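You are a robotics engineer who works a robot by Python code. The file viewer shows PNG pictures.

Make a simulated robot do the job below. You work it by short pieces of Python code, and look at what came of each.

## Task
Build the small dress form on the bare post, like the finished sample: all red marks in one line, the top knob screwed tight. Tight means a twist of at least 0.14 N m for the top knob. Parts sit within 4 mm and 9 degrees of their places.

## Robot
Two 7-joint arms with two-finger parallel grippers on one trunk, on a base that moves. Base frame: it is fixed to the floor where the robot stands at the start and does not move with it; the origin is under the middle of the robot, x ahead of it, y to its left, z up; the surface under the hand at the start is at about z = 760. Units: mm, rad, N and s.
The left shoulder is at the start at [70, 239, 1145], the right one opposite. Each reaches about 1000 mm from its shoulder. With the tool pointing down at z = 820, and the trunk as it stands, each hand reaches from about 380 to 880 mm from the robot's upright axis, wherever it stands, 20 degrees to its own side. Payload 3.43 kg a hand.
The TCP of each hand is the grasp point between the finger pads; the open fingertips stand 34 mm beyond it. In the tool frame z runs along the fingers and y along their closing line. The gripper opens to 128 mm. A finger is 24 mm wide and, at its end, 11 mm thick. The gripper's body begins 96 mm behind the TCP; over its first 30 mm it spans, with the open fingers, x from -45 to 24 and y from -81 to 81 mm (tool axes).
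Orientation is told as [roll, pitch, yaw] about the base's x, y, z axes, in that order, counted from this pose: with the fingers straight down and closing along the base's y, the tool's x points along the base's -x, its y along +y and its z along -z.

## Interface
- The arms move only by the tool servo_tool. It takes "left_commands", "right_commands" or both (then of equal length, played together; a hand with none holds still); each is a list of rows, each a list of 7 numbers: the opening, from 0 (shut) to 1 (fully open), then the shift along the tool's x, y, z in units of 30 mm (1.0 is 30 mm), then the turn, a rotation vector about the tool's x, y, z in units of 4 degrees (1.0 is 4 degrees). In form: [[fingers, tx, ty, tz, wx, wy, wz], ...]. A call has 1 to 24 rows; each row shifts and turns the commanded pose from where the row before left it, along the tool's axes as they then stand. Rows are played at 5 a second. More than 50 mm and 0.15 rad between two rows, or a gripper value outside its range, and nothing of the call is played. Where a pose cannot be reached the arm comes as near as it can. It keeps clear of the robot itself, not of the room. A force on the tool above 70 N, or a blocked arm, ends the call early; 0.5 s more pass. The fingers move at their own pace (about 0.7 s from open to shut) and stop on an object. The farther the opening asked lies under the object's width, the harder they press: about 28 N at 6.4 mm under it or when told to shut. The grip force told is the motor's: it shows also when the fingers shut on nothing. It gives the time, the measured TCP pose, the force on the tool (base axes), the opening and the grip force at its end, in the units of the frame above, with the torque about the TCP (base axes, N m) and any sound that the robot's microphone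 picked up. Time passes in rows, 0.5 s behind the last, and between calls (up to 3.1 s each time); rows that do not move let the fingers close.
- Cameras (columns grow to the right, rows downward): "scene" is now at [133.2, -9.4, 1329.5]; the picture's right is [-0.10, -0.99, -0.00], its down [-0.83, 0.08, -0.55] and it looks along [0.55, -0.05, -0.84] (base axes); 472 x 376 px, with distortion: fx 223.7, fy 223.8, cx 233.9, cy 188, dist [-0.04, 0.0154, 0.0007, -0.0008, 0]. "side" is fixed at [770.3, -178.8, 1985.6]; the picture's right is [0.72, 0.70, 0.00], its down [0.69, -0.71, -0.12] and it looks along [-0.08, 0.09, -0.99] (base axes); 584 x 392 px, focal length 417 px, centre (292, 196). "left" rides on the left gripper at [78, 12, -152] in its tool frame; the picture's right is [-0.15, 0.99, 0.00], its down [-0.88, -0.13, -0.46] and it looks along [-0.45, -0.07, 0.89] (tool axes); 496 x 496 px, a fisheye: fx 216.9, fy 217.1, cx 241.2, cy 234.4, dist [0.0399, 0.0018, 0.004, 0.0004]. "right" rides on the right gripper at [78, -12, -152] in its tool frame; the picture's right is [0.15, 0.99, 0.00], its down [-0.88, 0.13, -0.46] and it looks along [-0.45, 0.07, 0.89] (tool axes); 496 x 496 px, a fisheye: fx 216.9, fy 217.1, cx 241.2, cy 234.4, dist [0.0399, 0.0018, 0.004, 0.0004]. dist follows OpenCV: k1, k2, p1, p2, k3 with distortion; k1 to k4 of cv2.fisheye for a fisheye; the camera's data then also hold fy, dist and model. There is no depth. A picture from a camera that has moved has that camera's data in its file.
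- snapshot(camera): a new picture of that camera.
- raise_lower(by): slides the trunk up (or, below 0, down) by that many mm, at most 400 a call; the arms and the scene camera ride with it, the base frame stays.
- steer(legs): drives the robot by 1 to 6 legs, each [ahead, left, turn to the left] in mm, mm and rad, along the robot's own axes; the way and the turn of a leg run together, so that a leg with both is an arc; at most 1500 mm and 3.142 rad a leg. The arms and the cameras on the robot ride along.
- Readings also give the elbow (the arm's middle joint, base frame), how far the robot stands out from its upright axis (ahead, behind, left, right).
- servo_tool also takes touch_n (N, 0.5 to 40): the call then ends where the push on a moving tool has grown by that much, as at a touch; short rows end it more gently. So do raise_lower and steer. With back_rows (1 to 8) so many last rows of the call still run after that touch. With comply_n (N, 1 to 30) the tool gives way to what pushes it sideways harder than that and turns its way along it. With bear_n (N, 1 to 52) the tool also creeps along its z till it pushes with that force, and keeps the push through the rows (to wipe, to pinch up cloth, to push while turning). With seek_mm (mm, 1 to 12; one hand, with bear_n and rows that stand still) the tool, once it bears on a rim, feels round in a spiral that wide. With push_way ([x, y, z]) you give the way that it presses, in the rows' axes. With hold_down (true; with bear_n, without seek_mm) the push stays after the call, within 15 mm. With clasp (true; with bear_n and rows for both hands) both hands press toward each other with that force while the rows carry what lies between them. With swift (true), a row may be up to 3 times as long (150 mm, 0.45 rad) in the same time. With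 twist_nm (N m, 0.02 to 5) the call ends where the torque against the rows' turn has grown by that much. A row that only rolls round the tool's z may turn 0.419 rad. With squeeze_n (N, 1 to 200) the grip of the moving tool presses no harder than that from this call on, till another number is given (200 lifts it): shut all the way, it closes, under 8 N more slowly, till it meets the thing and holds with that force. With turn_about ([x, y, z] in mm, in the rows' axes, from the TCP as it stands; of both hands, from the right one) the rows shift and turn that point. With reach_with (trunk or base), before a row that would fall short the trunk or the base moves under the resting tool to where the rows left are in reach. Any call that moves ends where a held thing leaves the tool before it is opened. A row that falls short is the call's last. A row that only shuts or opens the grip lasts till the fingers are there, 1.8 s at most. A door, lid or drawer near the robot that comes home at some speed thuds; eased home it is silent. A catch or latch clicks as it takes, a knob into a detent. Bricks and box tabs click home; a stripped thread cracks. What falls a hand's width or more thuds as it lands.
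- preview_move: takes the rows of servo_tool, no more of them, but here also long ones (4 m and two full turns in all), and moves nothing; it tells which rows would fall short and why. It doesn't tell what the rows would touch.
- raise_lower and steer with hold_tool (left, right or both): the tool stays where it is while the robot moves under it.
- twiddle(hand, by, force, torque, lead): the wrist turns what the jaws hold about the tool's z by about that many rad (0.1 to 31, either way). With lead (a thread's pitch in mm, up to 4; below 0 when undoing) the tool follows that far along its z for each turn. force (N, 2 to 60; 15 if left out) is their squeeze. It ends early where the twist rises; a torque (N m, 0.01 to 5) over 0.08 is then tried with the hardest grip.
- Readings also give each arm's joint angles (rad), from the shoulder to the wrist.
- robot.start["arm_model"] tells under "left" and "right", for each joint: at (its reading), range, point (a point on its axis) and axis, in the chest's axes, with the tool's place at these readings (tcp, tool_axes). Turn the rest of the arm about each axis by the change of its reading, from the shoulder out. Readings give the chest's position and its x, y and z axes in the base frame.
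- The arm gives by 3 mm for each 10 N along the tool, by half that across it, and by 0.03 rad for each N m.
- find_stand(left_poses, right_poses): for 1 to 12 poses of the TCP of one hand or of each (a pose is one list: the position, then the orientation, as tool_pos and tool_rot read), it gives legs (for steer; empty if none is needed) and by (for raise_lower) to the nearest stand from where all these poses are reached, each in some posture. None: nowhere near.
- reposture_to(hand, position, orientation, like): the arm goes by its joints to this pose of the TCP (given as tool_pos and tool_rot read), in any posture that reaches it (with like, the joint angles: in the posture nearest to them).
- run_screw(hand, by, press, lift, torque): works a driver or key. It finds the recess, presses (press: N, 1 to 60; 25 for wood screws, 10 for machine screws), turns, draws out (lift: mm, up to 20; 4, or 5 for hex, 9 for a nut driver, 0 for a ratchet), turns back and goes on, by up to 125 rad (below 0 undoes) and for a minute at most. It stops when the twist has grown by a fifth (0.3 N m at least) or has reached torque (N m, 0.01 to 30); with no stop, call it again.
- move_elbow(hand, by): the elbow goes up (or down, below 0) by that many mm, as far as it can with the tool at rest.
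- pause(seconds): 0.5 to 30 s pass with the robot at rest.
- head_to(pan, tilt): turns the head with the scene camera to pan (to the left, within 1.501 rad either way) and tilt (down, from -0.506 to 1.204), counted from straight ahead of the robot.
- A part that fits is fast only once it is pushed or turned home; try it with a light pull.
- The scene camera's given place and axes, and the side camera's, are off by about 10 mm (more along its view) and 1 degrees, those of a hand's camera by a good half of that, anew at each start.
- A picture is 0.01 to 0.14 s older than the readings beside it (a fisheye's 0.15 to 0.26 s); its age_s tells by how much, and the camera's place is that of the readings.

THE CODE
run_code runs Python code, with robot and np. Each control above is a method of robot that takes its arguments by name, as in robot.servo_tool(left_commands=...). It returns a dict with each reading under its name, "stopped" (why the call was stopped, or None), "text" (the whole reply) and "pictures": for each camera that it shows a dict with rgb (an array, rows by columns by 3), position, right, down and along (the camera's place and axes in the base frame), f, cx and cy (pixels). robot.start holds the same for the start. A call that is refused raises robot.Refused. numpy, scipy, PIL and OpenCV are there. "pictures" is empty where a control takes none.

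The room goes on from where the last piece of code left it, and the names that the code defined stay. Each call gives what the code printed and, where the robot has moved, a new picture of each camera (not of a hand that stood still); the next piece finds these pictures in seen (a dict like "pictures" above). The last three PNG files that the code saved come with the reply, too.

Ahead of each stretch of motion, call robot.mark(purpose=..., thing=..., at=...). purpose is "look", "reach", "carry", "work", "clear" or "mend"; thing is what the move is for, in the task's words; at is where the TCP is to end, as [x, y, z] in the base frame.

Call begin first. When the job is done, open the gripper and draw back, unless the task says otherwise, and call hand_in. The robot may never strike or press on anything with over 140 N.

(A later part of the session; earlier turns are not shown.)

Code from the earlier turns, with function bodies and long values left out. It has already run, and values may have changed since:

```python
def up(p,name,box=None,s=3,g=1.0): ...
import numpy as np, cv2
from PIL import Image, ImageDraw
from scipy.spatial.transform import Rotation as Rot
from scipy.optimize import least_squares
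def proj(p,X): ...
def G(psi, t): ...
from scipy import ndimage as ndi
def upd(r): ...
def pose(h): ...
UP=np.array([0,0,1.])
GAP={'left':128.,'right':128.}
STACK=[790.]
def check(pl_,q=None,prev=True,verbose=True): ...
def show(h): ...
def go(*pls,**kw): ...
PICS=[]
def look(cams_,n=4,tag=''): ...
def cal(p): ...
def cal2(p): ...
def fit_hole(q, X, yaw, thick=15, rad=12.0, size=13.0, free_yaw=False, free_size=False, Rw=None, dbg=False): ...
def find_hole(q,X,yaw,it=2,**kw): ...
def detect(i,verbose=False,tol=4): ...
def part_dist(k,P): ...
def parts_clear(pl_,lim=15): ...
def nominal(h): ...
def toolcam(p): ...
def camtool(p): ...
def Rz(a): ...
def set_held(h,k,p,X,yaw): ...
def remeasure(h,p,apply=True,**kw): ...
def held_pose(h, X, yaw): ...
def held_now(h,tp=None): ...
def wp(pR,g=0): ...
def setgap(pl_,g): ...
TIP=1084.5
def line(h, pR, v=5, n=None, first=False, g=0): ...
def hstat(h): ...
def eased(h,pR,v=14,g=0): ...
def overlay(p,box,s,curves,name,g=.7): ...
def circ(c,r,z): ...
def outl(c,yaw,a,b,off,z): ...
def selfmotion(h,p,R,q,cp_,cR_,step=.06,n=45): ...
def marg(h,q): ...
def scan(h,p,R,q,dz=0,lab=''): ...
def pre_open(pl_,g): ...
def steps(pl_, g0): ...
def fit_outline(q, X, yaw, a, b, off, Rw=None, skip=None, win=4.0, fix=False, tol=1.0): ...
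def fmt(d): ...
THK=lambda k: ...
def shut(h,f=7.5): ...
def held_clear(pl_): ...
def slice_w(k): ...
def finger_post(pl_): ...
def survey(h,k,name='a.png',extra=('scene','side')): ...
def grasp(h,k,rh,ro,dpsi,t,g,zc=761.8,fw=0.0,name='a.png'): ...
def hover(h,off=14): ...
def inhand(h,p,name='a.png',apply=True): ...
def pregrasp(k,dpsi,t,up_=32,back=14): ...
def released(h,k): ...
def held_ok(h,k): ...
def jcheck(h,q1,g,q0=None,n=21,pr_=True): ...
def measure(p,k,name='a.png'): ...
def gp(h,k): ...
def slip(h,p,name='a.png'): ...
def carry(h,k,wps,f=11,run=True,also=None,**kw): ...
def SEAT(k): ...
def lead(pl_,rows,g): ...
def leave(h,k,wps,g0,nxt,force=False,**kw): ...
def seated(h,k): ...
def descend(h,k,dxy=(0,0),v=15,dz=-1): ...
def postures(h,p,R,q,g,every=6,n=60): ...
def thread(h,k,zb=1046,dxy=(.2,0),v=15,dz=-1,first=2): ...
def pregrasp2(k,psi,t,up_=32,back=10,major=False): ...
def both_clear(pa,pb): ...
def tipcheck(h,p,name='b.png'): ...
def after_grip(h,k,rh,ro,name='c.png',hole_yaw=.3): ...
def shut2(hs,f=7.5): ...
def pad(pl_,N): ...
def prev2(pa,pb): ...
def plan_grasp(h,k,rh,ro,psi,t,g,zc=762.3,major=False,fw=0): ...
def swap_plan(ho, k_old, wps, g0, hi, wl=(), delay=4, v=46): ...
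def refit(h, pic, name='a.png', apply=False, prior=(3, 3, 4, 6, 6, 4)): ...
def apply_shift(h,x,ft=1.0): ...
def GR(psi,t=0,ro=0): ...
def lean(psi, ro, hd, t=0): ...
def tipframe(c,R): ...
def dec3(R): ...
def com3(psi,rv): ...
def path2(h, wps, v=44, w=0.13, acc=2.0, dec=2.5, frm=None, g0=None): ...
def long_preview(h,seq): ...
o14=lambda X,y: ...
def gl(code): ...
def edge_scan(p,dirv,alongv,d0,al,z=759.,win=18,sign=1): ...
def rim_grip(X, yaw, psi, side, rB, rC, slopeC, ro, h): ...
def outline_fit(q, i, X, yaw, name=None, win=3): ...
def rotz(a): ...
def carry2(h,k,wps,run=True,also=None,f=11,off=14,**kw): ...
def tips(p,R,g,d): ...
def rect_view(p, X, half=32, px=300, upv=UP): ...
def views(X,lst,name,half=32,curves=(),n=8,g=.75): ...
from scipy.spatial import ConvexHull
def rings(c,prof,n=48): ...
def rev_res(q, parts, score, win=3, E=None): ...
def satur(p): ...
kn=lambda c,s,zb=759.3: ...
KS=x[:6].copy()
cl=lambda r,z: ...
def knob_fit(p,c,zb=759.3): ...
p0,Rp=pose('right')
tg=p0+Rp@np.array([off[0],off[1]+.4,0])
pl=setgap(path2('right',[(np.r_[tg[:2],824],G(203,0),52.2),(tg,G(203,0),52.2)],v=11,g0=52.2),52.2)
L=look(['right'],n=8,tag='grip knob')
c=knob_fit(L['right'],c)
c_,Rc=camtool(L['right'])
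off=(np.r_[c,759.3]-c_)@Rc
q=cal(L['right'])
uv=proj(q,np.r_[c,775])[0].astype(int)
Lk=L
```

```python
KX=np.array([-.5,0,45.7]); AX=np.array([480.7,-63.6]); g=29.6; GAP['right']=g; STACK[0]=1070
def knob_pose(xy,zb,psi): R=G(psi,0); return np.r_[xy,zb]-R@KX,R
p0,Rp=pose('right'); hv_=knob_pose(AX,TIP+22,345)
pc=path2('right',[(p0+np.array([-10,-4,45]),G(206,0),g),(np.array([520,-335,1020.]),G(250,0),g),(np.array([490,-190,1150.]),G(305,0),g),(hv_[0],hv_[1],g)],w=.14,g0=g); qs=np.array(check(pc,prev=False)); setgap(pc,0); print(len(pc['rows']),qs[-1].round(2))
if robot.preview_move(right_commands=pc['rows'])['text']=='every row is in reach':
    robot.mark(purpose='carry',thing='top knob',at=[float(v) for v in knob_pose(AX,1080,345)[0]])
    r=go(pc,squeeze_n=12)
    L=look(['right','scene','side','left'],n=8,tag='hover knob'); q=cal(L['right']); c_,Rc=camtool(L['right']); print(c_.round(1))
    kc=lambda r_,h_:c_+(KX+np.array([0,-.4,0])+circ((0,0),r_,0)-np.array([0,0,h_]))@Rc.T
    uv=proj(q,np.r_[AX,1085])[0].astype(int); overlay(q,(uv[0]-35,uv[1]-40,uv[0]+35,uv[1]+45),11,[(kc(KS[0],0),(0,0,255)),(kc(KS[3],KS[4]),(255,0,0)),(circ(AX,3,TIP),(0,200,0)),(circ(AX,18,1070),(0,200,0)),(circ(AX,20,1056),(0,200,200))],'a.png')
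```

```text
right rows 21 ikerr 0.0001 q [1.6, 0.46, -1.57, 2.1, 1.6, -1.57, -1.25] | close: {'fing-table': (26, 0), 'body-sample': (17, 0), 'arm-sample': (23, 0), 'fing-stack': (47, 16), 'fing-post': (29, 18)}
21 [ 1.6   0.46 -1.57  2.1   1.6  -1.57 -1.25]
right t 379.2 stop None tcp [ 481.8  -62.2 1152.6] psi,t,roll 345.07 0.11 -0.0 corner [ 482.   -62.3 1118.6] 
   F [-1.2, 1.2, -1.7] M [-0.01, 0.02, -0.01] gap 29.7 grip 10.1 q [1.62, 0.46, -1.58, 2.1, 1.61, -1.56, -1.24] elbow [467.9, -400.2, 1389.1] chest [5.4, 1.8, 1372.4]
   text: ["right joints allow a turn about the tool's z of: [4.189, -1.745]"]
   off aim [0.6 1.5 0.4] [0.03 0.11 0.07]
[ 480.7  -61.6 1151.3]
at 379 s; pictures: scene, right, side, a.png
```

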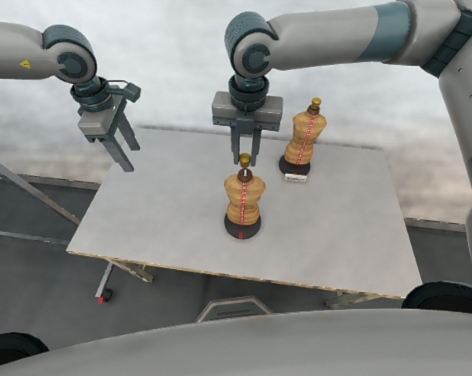

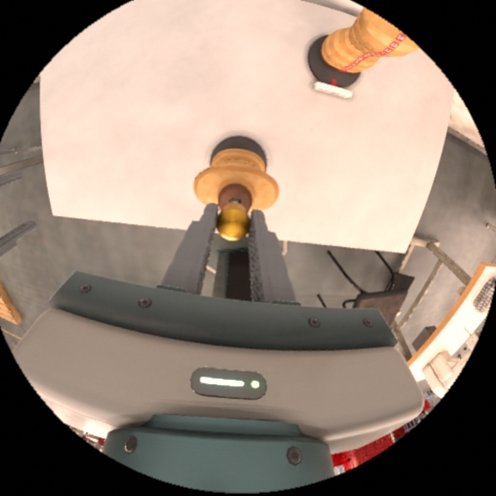

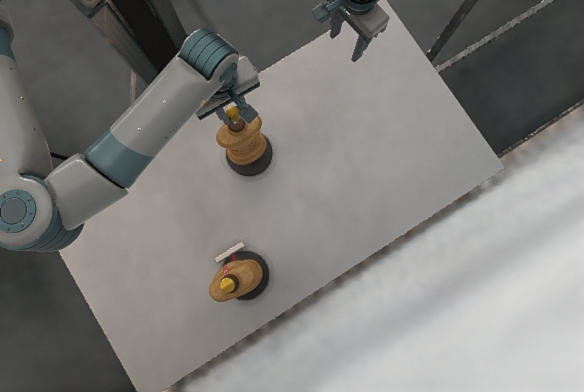

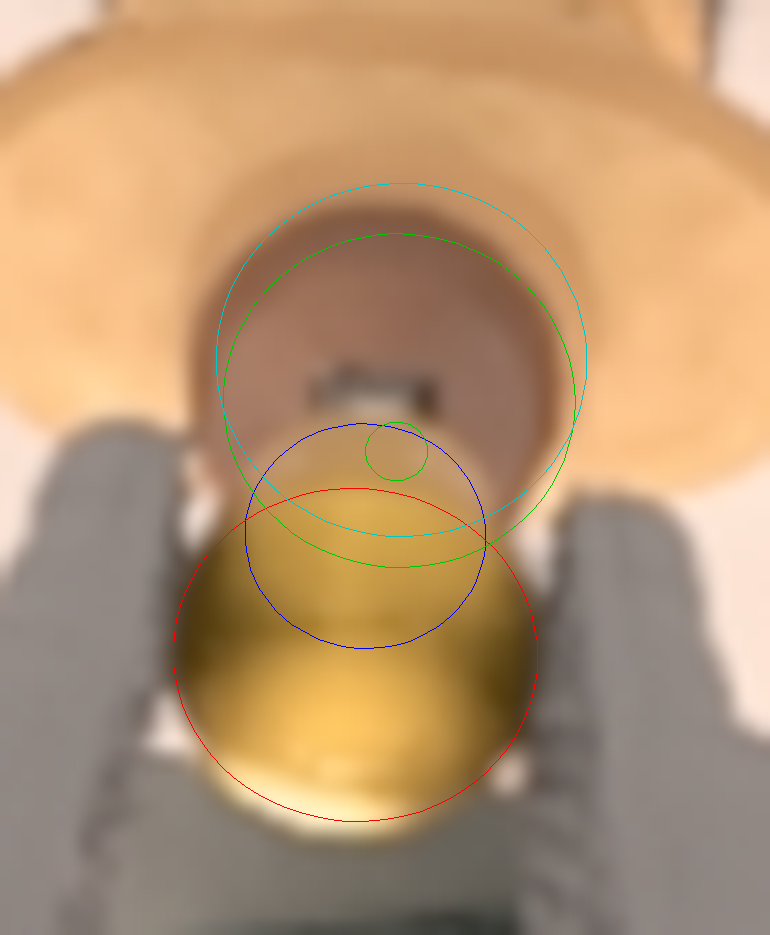

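```python
def cap_in_tool(p,ztop,c0,vmax=None,name=None):
    tc=toolcam(p); im=np.asarray(p['rgb'],float); Y=im@[.3,.59,.11]; c=np.array(c0,float)
    P=lambda c:rings(c,[(18,ztop),(20,ztop+14)],n=72)
    for it in range(4):
        uv=proj(tc,P(c)); idx=ConvexHull(uv).vertices; U=uv[idx]; t_=np.roll(U,-1,0)-np.roll(U,1,0); nn=np.c_[t_[:,1],-t_[:,0]]; nn/=np.linalg.norm(nn,axis=1)[:,None]
        s=np.arange(-3,3.01,.2); Q=U[:,None]+nn[:,None]*s[None,:,None]; v=ndi.map_coordinates(Y,[Q[...,1],Q[...,0]],order=1); a,b=v[:,:4].mean(1),v[:,-4:].mean(1)
        e=s[0]+.2*np.clip((v-b[:,None])/(a-b-1e-9)[:,None],0,1).sum(1); m=((b-a)>20)&((U[:,1]<vmax) if vmax else True); E=U+nn*e[:,None]
        o=least_squares(lambda y:np.r_[(np.sum((proj(tc,P(y[:2]))[idx]-E)*nn,1)+y[2])[m],y[2]*1.5],np.r_[c,0],loss='soft_l1',f_scale=.3); c=o.x[:2]
    print('  cap in tool',o.x.round(2),'n',m.sum(),'med',np.median(abs(o.fun)).round(2))
    if name: overlay(tc,(200,165,270,250),11,[(circ(c,18,ztop),(0,200,0)),(circ(c,20,ztop+14),(0,200,200)),(circ(c,3,ztop-14),(255,0,0))],name)
    return c
ps=[p for p in PICS if p['tag']=='seat cap' and p['cam']=='right'][-1]; cap_in_tool(ps,24.76,(.8,-.5),vmax=214)
pg_=[p for p in PICS if p['tag']=='grip cap' and p['cam']=='right'][-1]; cap_in_tool(pg_,24.76,(.8,-.5))
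cc=cap_in_tool(L['right'],83.3,(-1.5,-1),vmax=204,name='a.png')
# the knob itself in the tool frame, now and at the grip
def knob_in_tool(p,c0):
    tc=toolcam(p); c=np.array(c0,float); f=lambda c:[rings(c,[(KS[2],45.7-KS[1]),(KS[3],45.7-KS[4]),(KS[3]*.5,45.7-KS[5])])]
    for it in range(4):
        E=rev_res(tc,f(c),satur(p),win=2.5); idx,U,nn=E[0]; m=U[:,1]>218; o=least_squares(lambda y:np.r_[(np.sum((proj(tc,f(y[:2])[0][idx])-U)*nn,1)+y[2])[m],y[2]*.5],np.r_[c,0],loss='soft_l1',f_scale=.3); c=o.x[:2]
    print('  knob in tool',o.x.round(2),m.sum())
knob_in_tool(Lk['right'],(-.5,-.4)); knob_in_tool(L['right'],(-.5,-.4))
up(L['scene'],'b.png',(215,135,275,195),14)
```

```text
cap in tool [ 0.8  -0.71  0.91] n 34 med 0.09
  cap in tool [ 1.56 -0.67  0.52] n 65 med 0.12
  cap in tool [-3.03 -0.66  0.81] n 41 med 0.09
  knob in tool [-0.72 -0.23  0.18] 30
  knob in tool [-0.84 -0.27  0.02] 26
at 379 s; pictures: a.png, b.png
```

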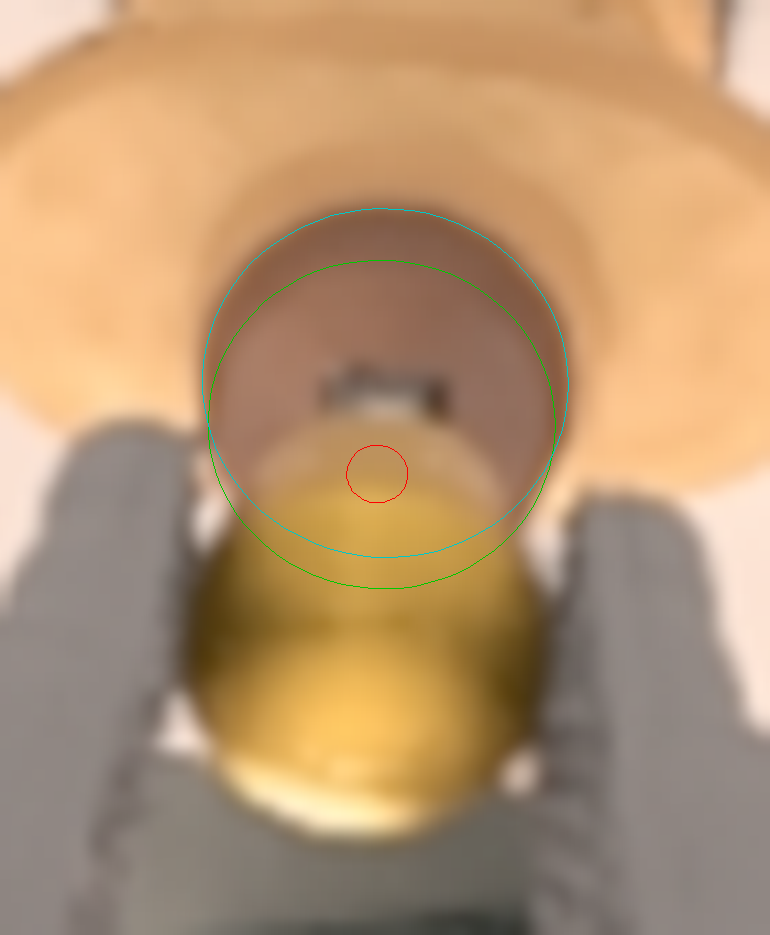

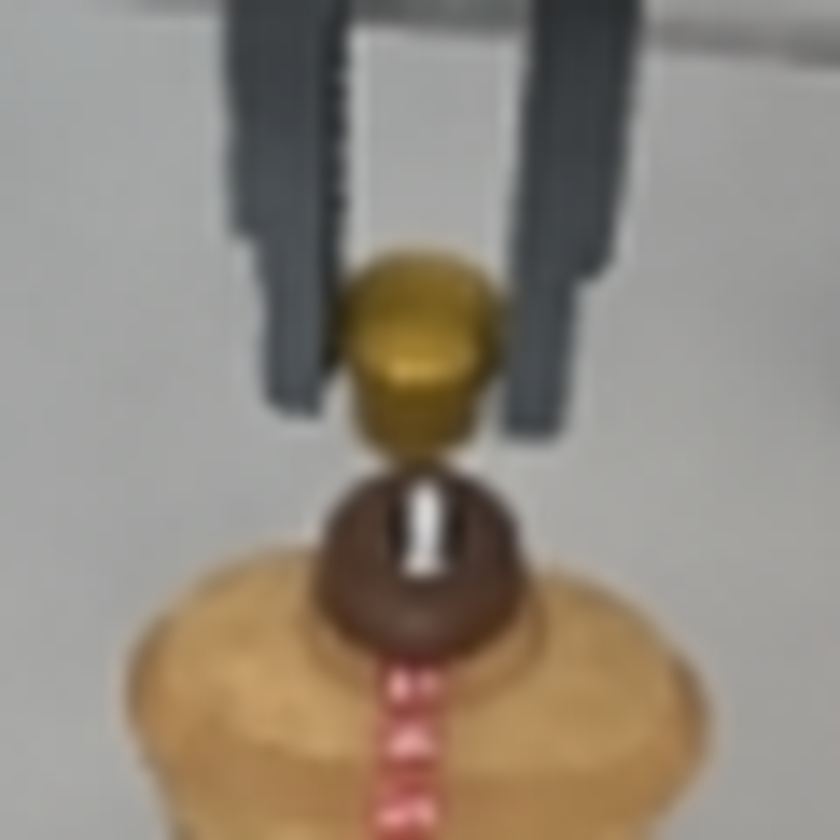

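```python
p0,Rp=pose('right')
Rt=G(345,0); rv=np.degrees(Rot.from_matrix(Rp.T@Rt).as_rotvec())/4
rows=[[0,-1.3/30,.1/30,5/30,0,0,0],[0,-.8/30,0,5/30,0,0,0],[0,0,0,5/30,0,0,0],[0,0,0,3.5/30,0,0,0]]+[[0,0,0,1.8/30,0,0,0]]*11
r=upd(robot.servo_tool(right_commands=rows,touch_n=3.5)); show('right'); print('knob bottom',round(pose('right')[0][2]-45.7,1))
L=look(['right','scene'],n=8,tag='touch knob'); dz=p0[2]-pose('right')[0][2]
knob_in_tool(L['right'],(-.5,-.4)); cap_in_tool(L['right'],83.3-dz,(-.7,-.5),vmax=208,name='a.png'); up(L['scene'],'b.png',(215,135,275,195),14)
```

```text
right t 381.2 stop stopped in row 7 (right hand): the force on the tool changed by as much as was asked; the commanded pose now lies on the row's line, as far along as the tool got tcp [ 478.8  -62.4 1132.6] psi,t,roll 345.07 0.11 0.11 corner [ 479.   -62.5 1098.6] 
   F [-0.1, -1.1, -1.0] M [0.0, 0.01, -0.02] gap 29.7 grip 10.4 q [1.59, 0.46, -1.6, 2.11, 1.57, -1.54, -1.23] elbow [467.5, -399.1, 1378.4] chest [5.4, 2.0, 1372.4]
   text: ["right joints allow a turn about the tool's z of: [4.189, -1.745]", "stopped in row 7 (right hand): the force on the tool changed by as much as was asked; the commanded pose now lies on the row's line, as far along as the tool got"]
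knob bottom 1086.9
  knob in tool [-0.48 -0.25  0.03] 28
  cap in tool [1.24 1.4  0.62] n 41 med 0.09
at 381 s; pictures: scene, right, side, a.png, b.png
```

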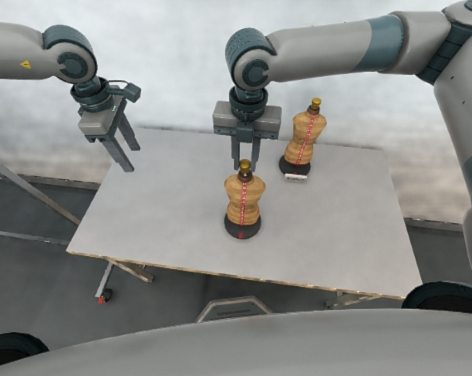

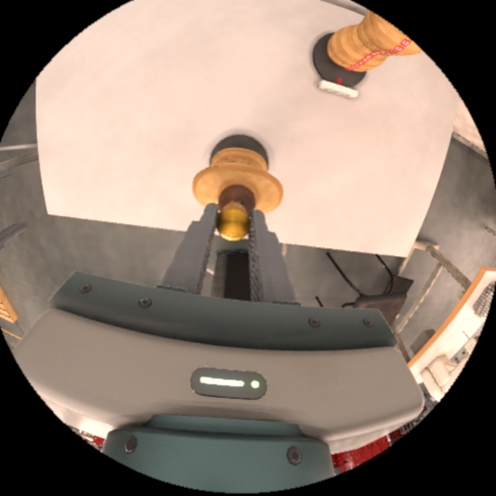

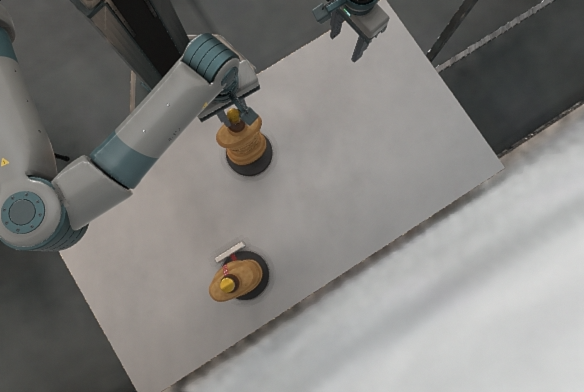

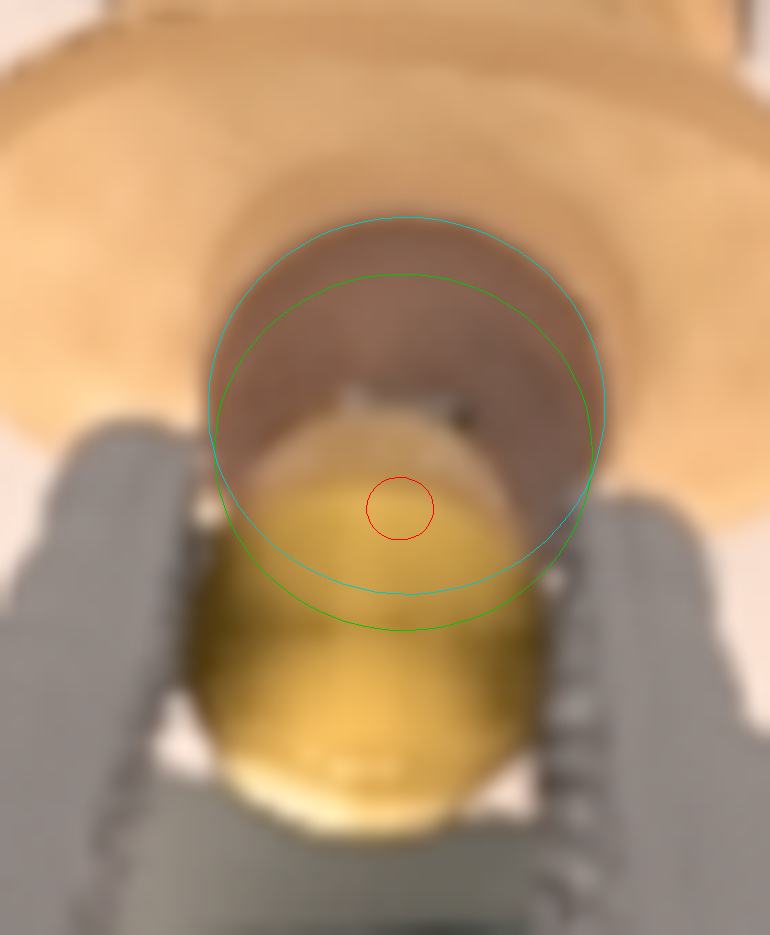

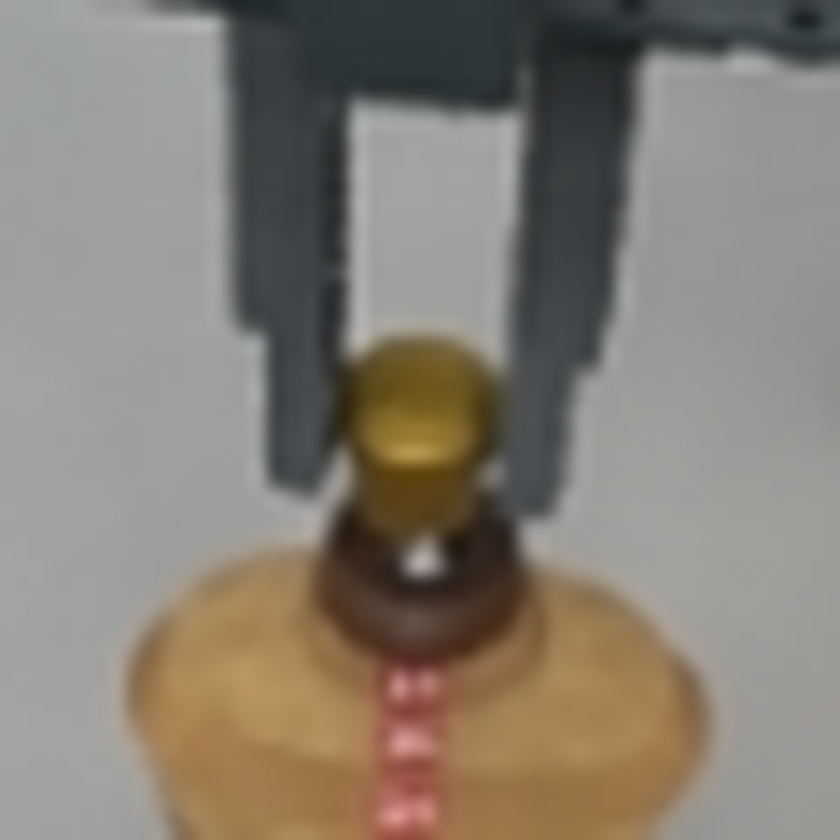

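```python
L=look(['right','scene'],n=8,tag='touch knob 2'); print(L['right'].get('age_s'),camtool(L['right'])[0].round(1))
knob_in_tool(L['right'],(-.5,-.4)); cc=cap_in_tool(L['right'],83.3-dz,(1,1),vmax=208,name='a.png')
for zt in (-1,1): cap_in_tool(L['right'],83.3-dz+zt,(1,1),vmax=208)
```

```text
0.23 [ 478.7  -62.3 1130.8]
  knob in tool [-0.68 -0.25  0.02] 26
  cap in tool [1.25 1.41 0.62] n 41 med 0.09
  cap in tool [1.56 1.38 0.56] n 41 med 0.09
  cap in tool [0.94 1.44 0.68] n 41 med 0.09
at 381 s; pictures: a.png
```

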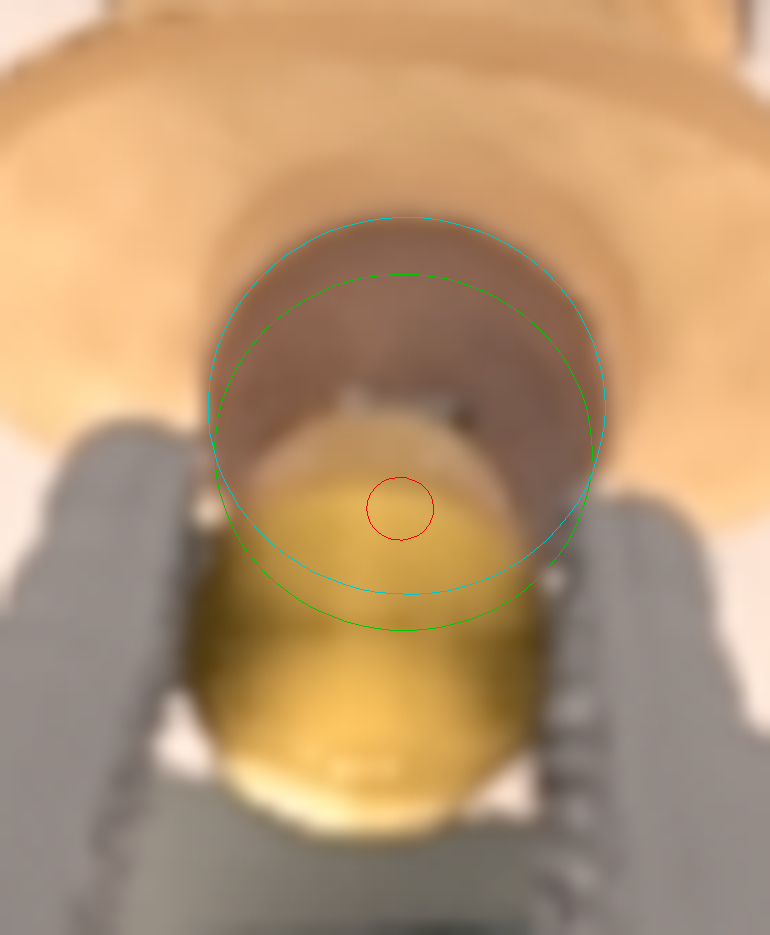

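```python
p1=pose('right')[0]
r=upd(robot.servo_tool(right_commands=[[0,2.0/30,1.65/30,0,0,0,0],[0,0,0,0,0,0,0]])); show('right')
L=look(['right','scene'],n=8,tag='align knob'); dz=p0[2]-pose('right')[0][2]; print(camtool(L['right'])[0].round(1))
knob_in_tool(L['right'],(-.5,-.4)); cc=cap_in_tool(L['right'],83.3-dz,(-.5,-.5),vmax=208,name='a.png')
```

```text
right t 381.9 stop None tcp [ 480.8  -64.5 1131.9] psi,t,roll 345.07 0.11 0.11 corner [ 481.   -64.6 1097.9] 
   F [0.8, 0.1, -1.0] M [0.0, -0.01, 0.01] gap 29.7 grip 10.5 q [1.58, 0.47, -1.6, 2.11, 1.57, -1.55, -1.24] elbow [468.8, -403.6, 1377.1] chest [5.6, 1.9, 1372.4]
   text: ["right joints allow a turn about the tool's z of: [4.189, -1.745]"]
[ 480.8  -62.9 1131.7]
  knob in tool [-0.59 -0.35 -0.01] 27
  cap in tool [0.01 0.6  0.5 ] n 41 med 0.08
at 382 s; pictures: scene, side, a.png
```

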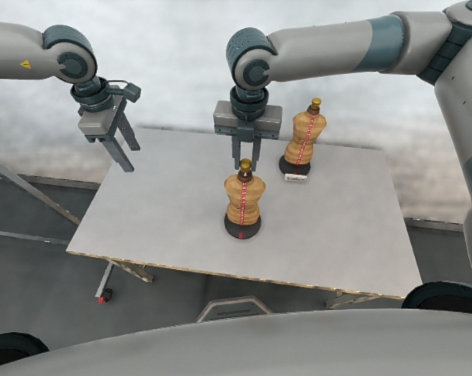

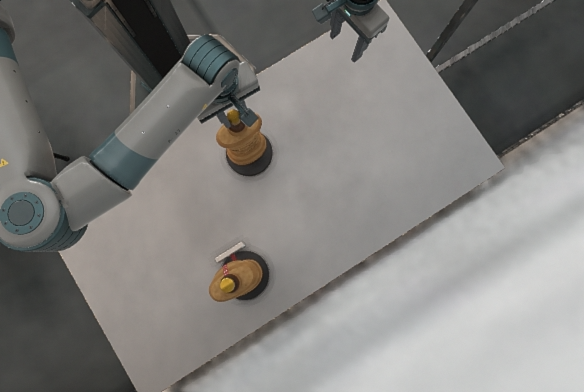

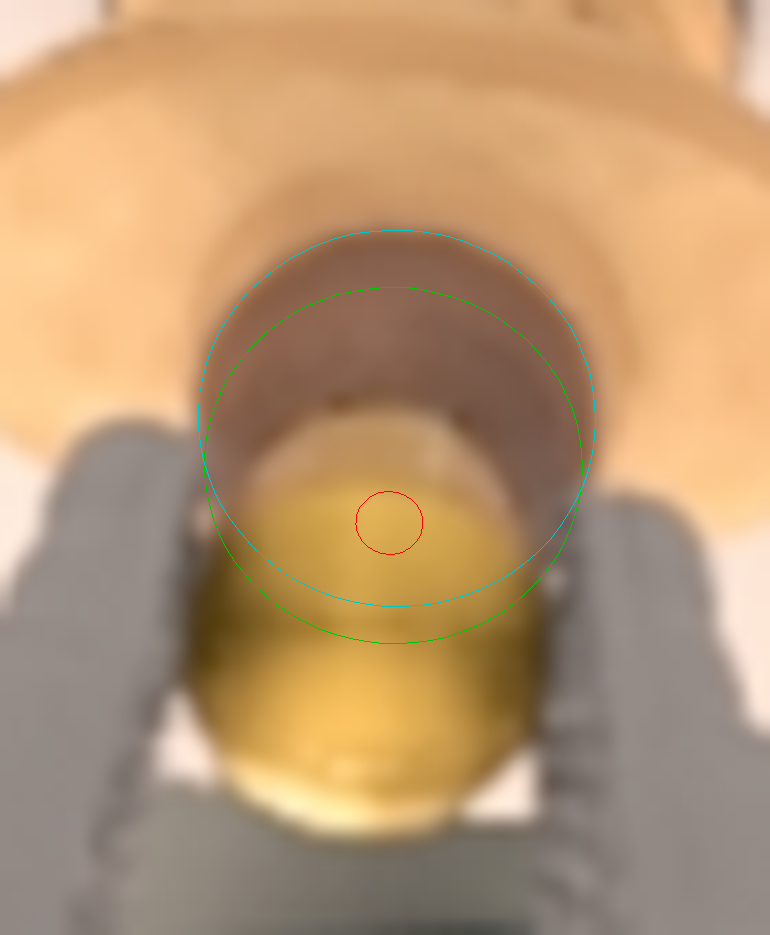

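```python
rows=[[0,.7/30,1.2/30,0,0,0,0]]+[[0,0,0,1.3/30,0,0,0]]*12
r=upd(robot.servo_tool(right_commands=rows,touch_n=4)); show('right'); print('knob bottom',round(pose('right')[0][2]-45.7,1)); print([l for l in r['text'].split('\n') if 'sound' in l or 'heard' in l])
L=look(['right','scene'],n=8,tag='knob on'); dz=p0[2]-pose('right')[0][2]; print(camtool(L['right'])[0].round(1))
knob_in_tool(L['right'],(-.5,-.4)); cc=cap_in_tool(L['right'],83.3-dz,(-.5,-.5),vmax=208,name='a.png'); up(L['scene'],'b.png',(215,135,275,195),14)
```

```text
right t 384.6 stop stopped in row 11 (right hand): the force on the tool changed by as much as was asked; the commanded pose now lies on the row's line, as far along as the tool got tcp [ 481.   -66.1 1120.5] psi,t,roll 345.07 0.11 0.11 corner [ 481.2  -66.2 1086.5] 
   F [-1.2, 0.8, -0.9] M [0.05, 0.02, 0.01] gap 29.7 grip 10.3 q [1.57, 0.47, -1.61, 2.11, 1.55, -1.54, -1.24] elbow [466.2, -403.2, 1370.3] chest [5.3, 2.1, 1372.4]
   text: ["right joints allow a turn about the tool's z of: [4.189, -1.745]", "stopped in row 11 (right hand): the force on the tool changed by as much as was asked; the commanded pose now lies on the row's line, as far along as the tool got"]
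knob bottom 1074.8
[]
[ 479.2  -64.1 1120.3]
  knob in tool [-0.2  -0.39  0.01] 29
  cap in tool [-0.09 -1.14  0.23] n 37 med 0.1
at 385 s; pictures: scene, right, side, a.png, b.png
```

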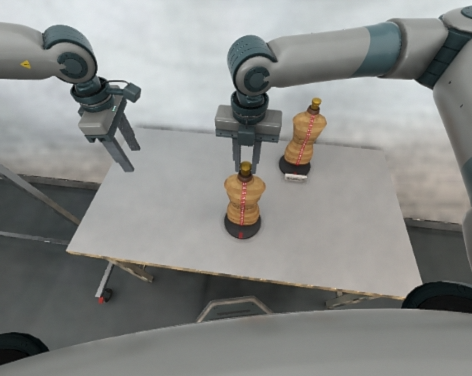

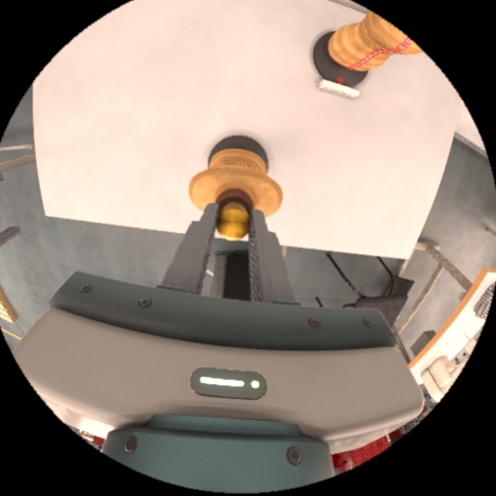

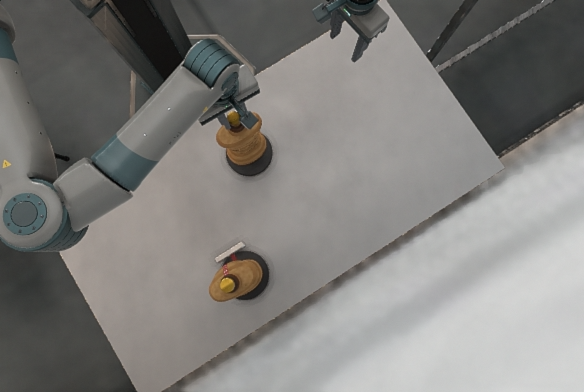

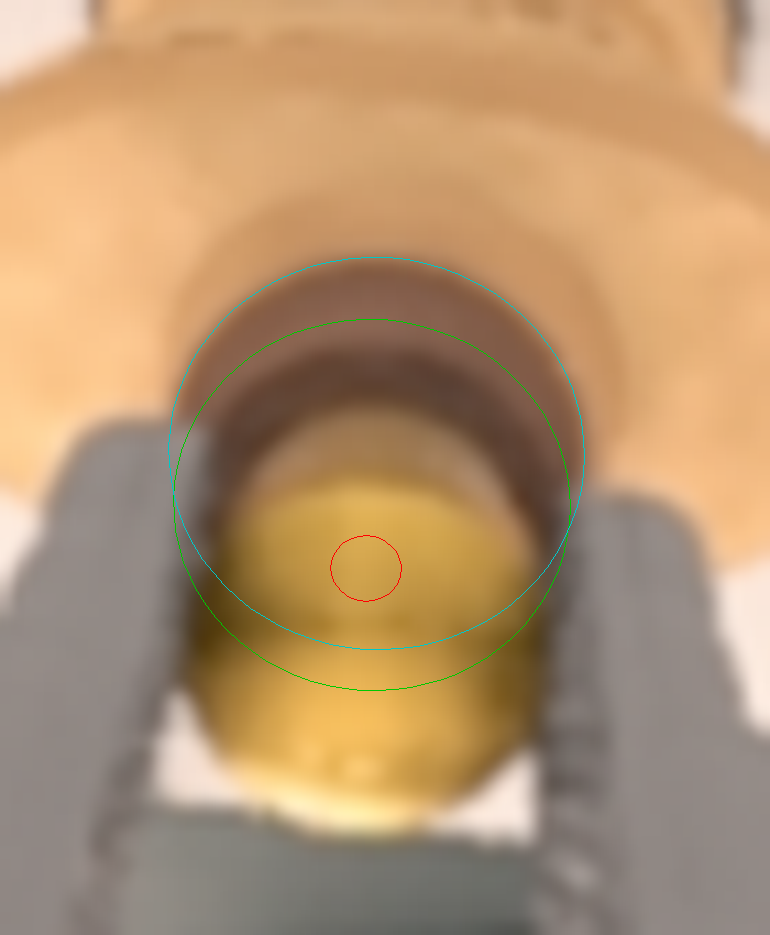

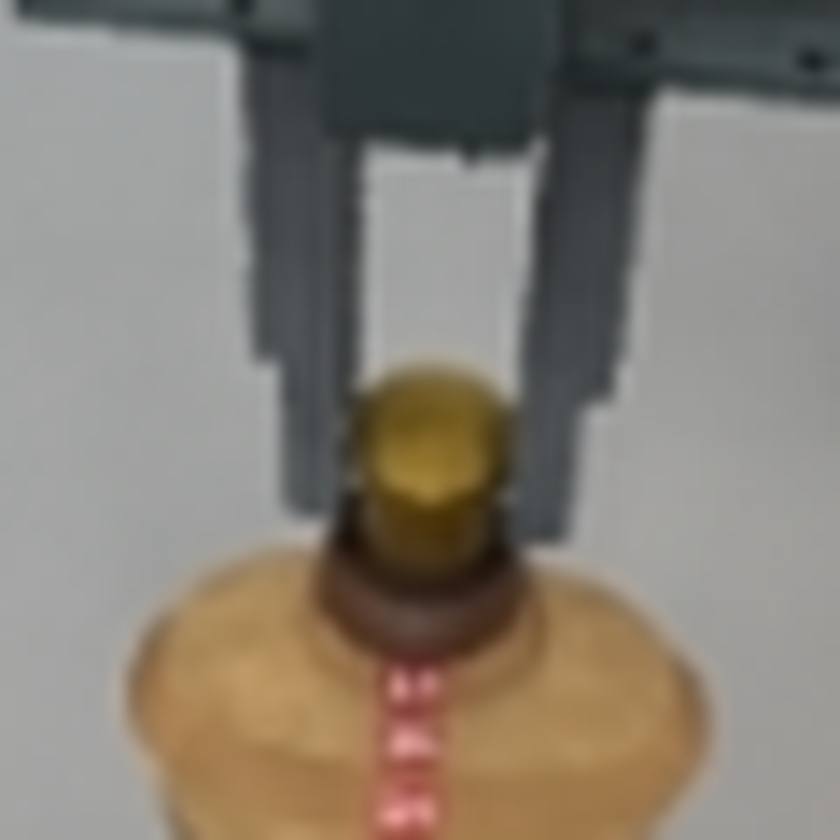

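```python
robot.mark(purpose='work',thing='top knob',at=[float(v) for v in pose('right')[0]-UP*5])
z0=pose('right')[0][2]
rows=[[0,0,-.4/30,0,0,0,0],[0,0,0,0,0,0,2]]+[[0,0,0,0,0,0,4.6]]*10+[[0,0,0,0,0,0,2.5]]
print(robot.preview_move(right_commands=rows)['text'])
r=upd(robot.servo_tool(right_commands=rows,bear_n=3,twist_nm=.12,squeeze_n=14)); show('right'); print(r['text'][-700:])
L=look(['right','scene'],n=8,tag='knob 1'); dz=p0[2]-pose('right')[0][2]; print(camtool(L['right'])[0].round(1),'knob bottom',round(pose('right')[0][2]-45.7,1))
knob_in_tool(L['right'],(-.5,-.4)); cc=cap_in_tool(L['right'],83.3-dz,(-.5,-.5),vmax=208,name='a.png'); up(L['scene'],'b.png',(215,135,275,195),14)
```

```text
every row is in reach
right t 388.1 stop None tcp [ 480.6  -64.9 1120.8] psi,t,roll 143.1 0.06 -0.17 corner [ 480.5  -64.9 1086.8] 
   F [-1.6, 0.8, 2.3] M [0.01, -0.01, 0.02] gap 29.5 grip 13.7 q [1.48, 0.47, -1.51, 2.11, 1.51, -1.63, 2.28] elbow [466.5, -402.5, 1338.7] chest [5.0, 2.1, 1372.5]
   text: ["right joints allow a turn about the tool's z of: [0.698, -5.236]"]
 -1.461, 1.265, -0.471]
left_elbow: [384.6, 518.7, 1462.2]
right_tool_pos: [480.6, -64.9, 1120.8]
right_tool_rot: [-0.003, -0.001, -0.644]
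right_ft_force: [-1.6, 0.8, 2.3]
right_ft_torque: [0.01, -0.01, 0.02]
right_finger_gap: 29.5
right_gripper_force: 13.7
right_joint angles: [1.484, 0.468, -1.511, 2.11, 1.51, -1.628, 2.283]
right_elbow: [466.5, -402.5, 1338.7]
right joints allow a turn about the tool's z of: [0.698, -5.236]
trunk travel left (down, up): [-854.0, 86.0]
robot x, y, heading: [1.6, -3.7, 0.002]
stands out: [608.0, 299.0, 600.0, 468.0]
chest position: [5.0, 2.1, 1372.5]
chest axes: [[1.0, 0.0, -0.0039], [0.0, 1.0, -0.0007], [0.0039, 0.0007, 1.0]]
head pan, tilt: [-0.101, 0.988]
[ 479.3  -64.1 1121.1] knob bottom 1075.1
  knob in tool [-0.77 -0.36  0.  ] 30
  cap in tool [-0.01 -0.06  0.55] n 38 med 0.24
at 388 s; pictures: scene, right, side, a.png, b.png
```

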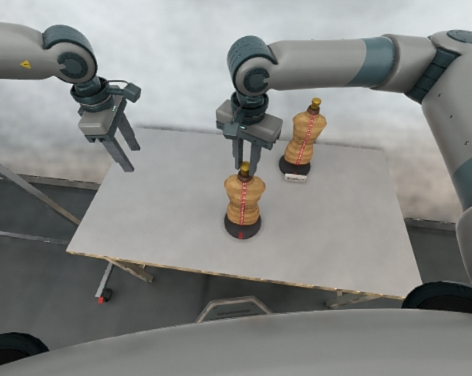

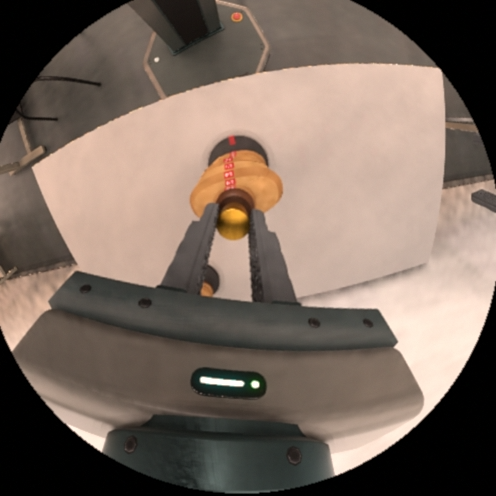

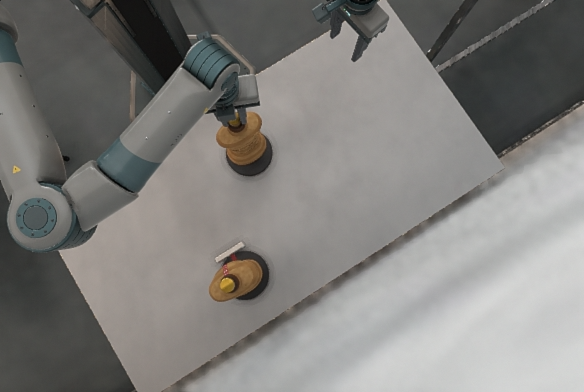

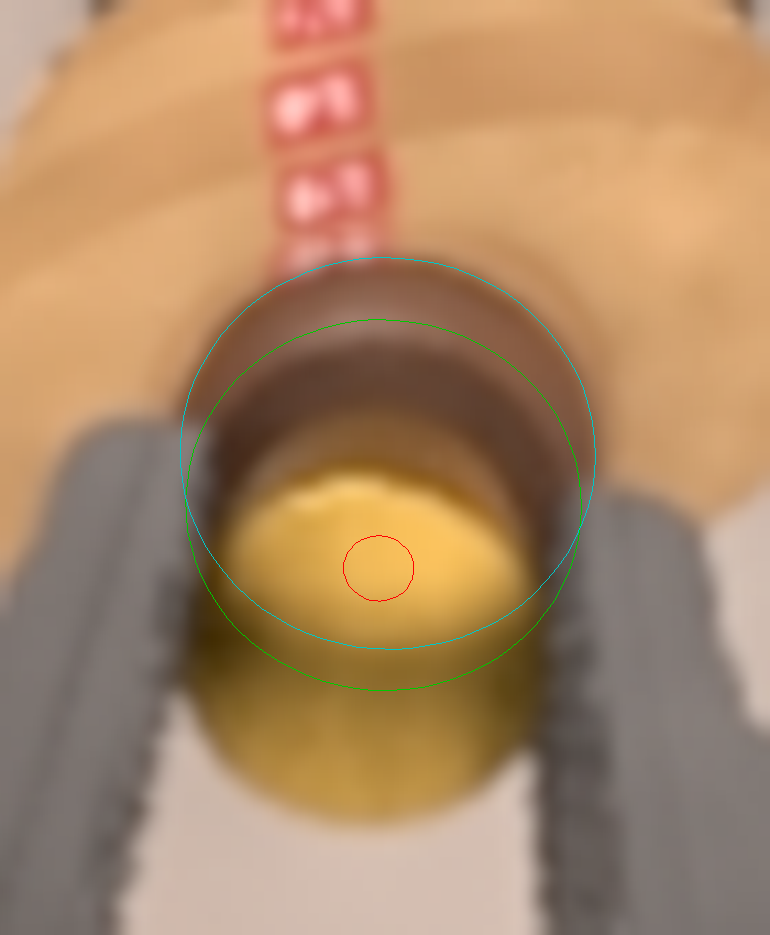

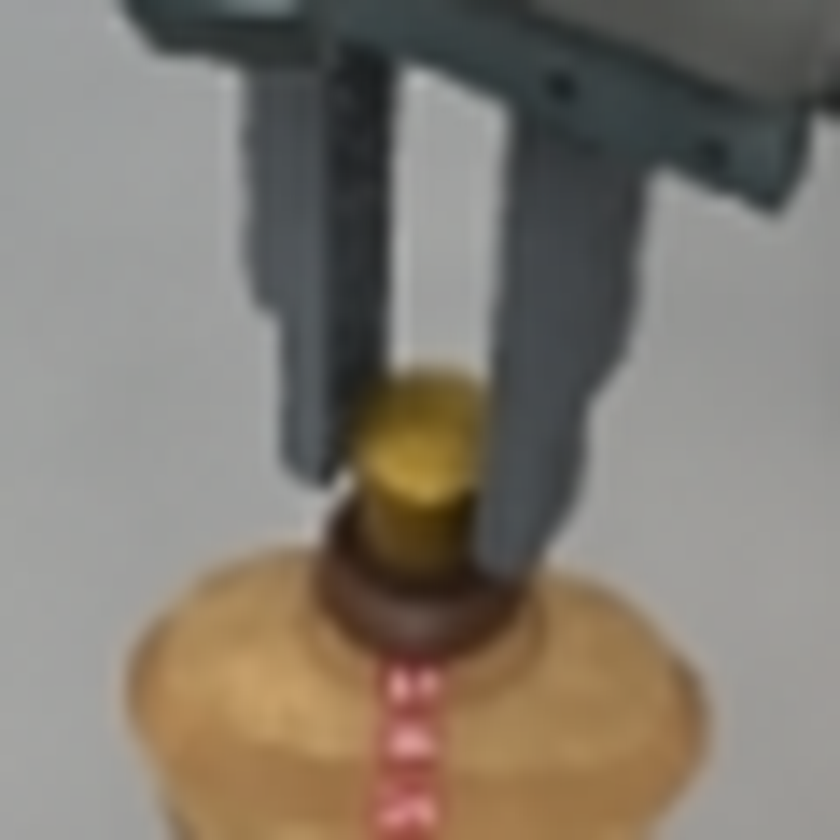

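```python
r=robot.twiddle(hand='right',by=25,force=12,torque=.22,lead=1.25); upd(r); print(r['stopped']); print(r['text']); show('right')
L=look(['right','scene','side'],n=8,tag='knob 2'); dz=p0[2]-pose('right')[0][2]; print(camtool(L['right'])[0].round(1))
up(L['right'],'a.png',(190,160,280,255),9); up(L['scene'],'b.png',(205,135,285,250),8)
```

```text
None
time_s: 446.8
left_tool_pos: [541.8, 230.3, 1127.7]
left_tool_rot: [0.0, 0.004, 1.483]
left_ft_force: [-0.1, -0.2, -0.2]
left_mean force: [0.14, -0.07, -0.01]
left_ft_torque: [0.0, 0.01, 0.01]
left_finger_gap: 61.7
left_gripper_force: 0.1
left_joint angles: [1.89, 0.773, -2.025, 2.028, -1.463, 1.265, -0.471]
left_elbow: [384.6, 518.7, 1462.2]
right_tool_pos: [480.8, -65.3, 1118.8]
right_tool_rot: [0.0, 0.012, -0.987]
right_ft_force: [-0.2, 0.4, -1.2]
right_mean force: [0.05, -0.15, 0.2]
right_ft_torque: [0.02, 0.05, 0.02]
right_finger_gap: 45.6
right_gripper_force: 0.2
right_joint angles: [1.223, 0.422, -1.203, 2.112, 1.403, -1.908, 2.587]
right_elbow: [454.1, -384.5, 1244.1]
trunk travel left (down, up): [-854.0, 86.0]
robot x, y, heading: [1.6, -3.7, 0.002]
stands out: [608.0, 299.0, 599.0, 462.0]
chest position: [5.4, 2.0, 1372.6]
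chest axes: [[1.0, 0.0, -0.0042], [0.0, 1.0, -0.0007], [0.0042, 0.0007, 1.0]]
head pan, tilt: [-0.101, 0.988]
fingers rolled: 16.057
strokes: 6
right t 446.8 stop None tcp [ 480.8  -65.3 1118.8] psi,t,roll 123.45 -0.69 0.0 corner [ 481.5  -66.3 1084.8] 
   F [-0.2, 0.4, -1.2] M [0.02, 0.05, 0.02] gap 45.6 grip 0.2 q [1.22, 0.42, -1.2, 2.11, 1.4, -1.91, 2.59] elbow [454.1, -384.5, 1244.1] chest [5.4, 2.0, 1372.6]
   text: ['fingers rolled: 16.057', 'strokes: 6']
[ 479.2  -63.8 1118.7]
at 447 s; pictures: scene, right, side, a.png, b.png
```

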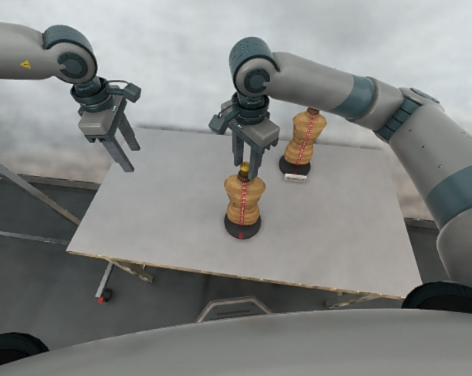

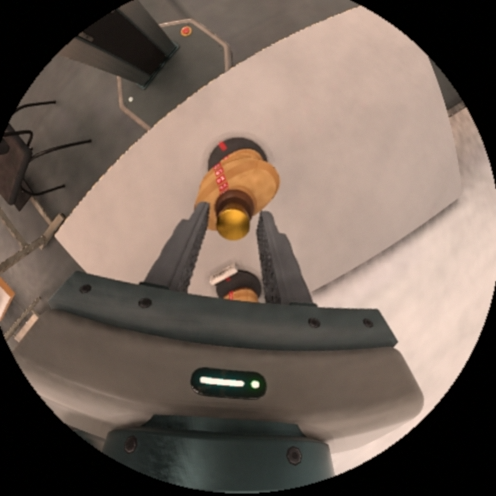

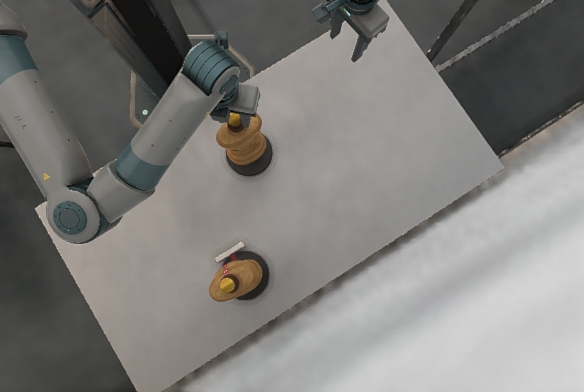

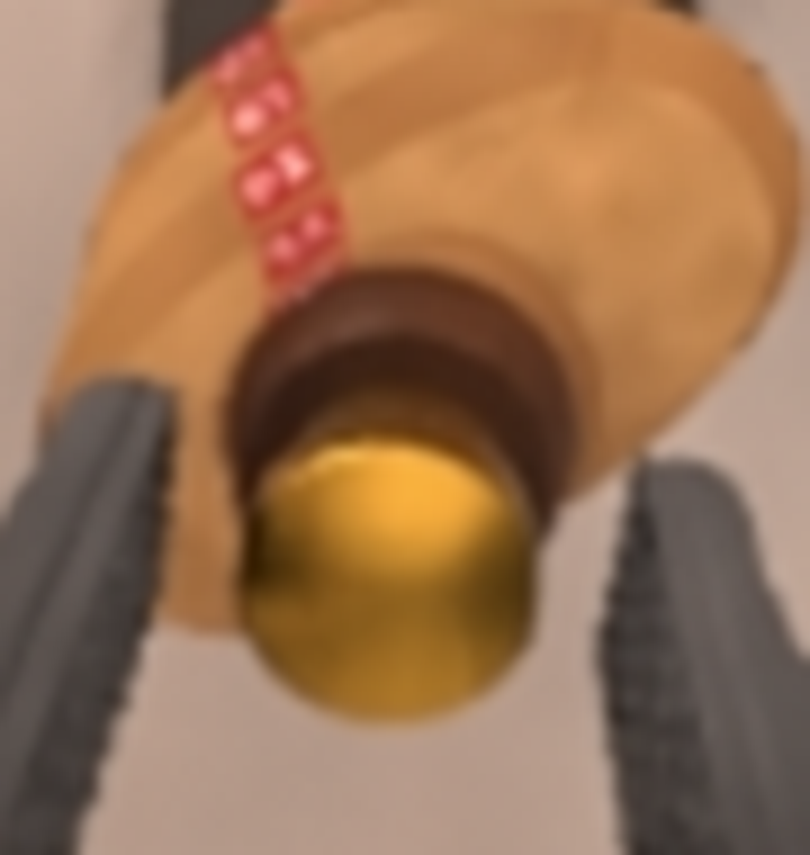

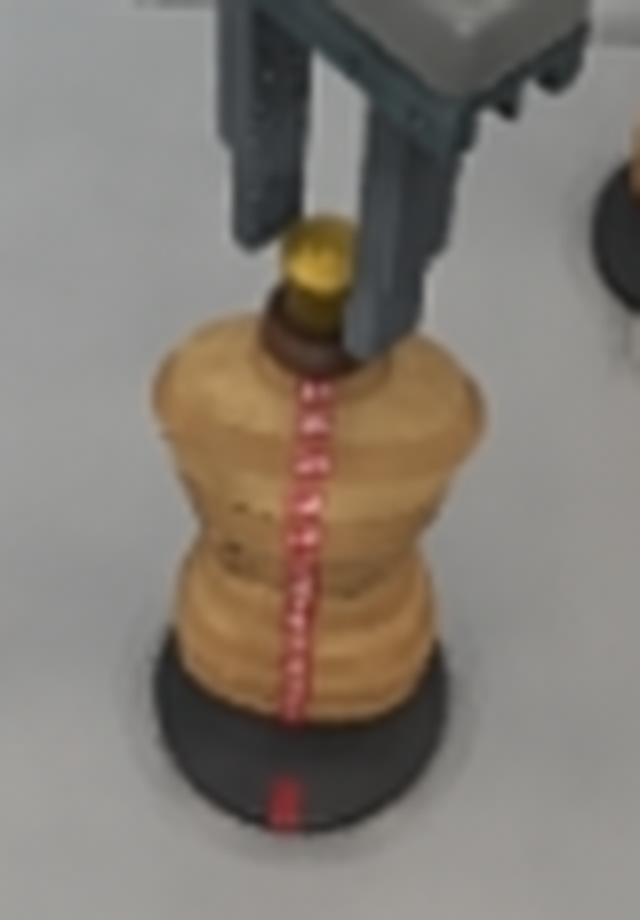

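```python
def knob_cap(p,ztop):
    tc=toolcam(p); cc=cap_in_tool(p,ztop,(-.5,-.5),vmax=208)
    f=lambda y:[rings(y[:2],[(KS[2],y[2]-KS[1]),(KS[3],y[2]-KS[4]),(KS[3]*.5,y[2]-KS[5])])]; y=np.r_[cc,45.7]
    for it in range(4):
        idx,U,nn=rev_res(tc,f(y),satur(p),win=2.5)[0]; m=U[:,1]>218
        o=least_squares(lambda w:np.r_[(np.sum((proj(tc,f(np.r_[cc[0],w[0],w[1]])[0][idx])-U)*nn,1)+w[2])[m],w[2]*3],np.r_[y[1:],0],loss='soft_l1',f_scale=.3); y=np.r_[cc[0],o.x[:2]]
    print('  knob y',y[1].round(2),'gap to cap if coaxial',round(ztop-y[2],1),m.sum())
for tg_ in('knob on','knob 1','knob 2'):
    p=[p for p in PICS if p['tag']==tg_ and p['cam']=='right'][-1]; print(tg_); knob_cap(p,83.3-(1152.6-p['state']['right_tool_pos'][2]))
W=Image.new('RGB',(1500,500))
for i,tg_ in enumerate(('knob on','knob 1','knob 2')):
    p=[p for p in PICS if p['tag']==tg_ and p['cam']=='scene'][-1]; im,D,el,f=rect_view(p,np.r_[AX,1075],36,500); im=Image.fromarray((255*(np.clip(im,0,255)/255)**.7).astype(np.uint8)); d_=ImageDraw.Draw(im)
    for P,col in[(circ(AX,20,1055),(0,255,255)),(circ(AX,14.8,1075+26.3),(255,0,0))]: d_.line([tuple(x) for x in f(P)],fill=col)
    W.paste(im,(500*i,0))
W.save('a.png')
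```

```text
knob on
  cap in tool [-0.02 -1.15  0.23] n 37 med 0.1
  knob y -0.4 gap to cap if coaxial 5.5 29
knob 1
  cap in tool [ 0.03 -0.07  0.55] n 38 med 0.24
  knob y -0.41 gap to cap if coaxial 7.3 30
knob 2
  cap in tool [-1.   -0.84  0.72] n 36 med 0.08
  knob y -0.67 gap to cap if coaxial 3.9 30
at 447 s; pictures: a.png
```

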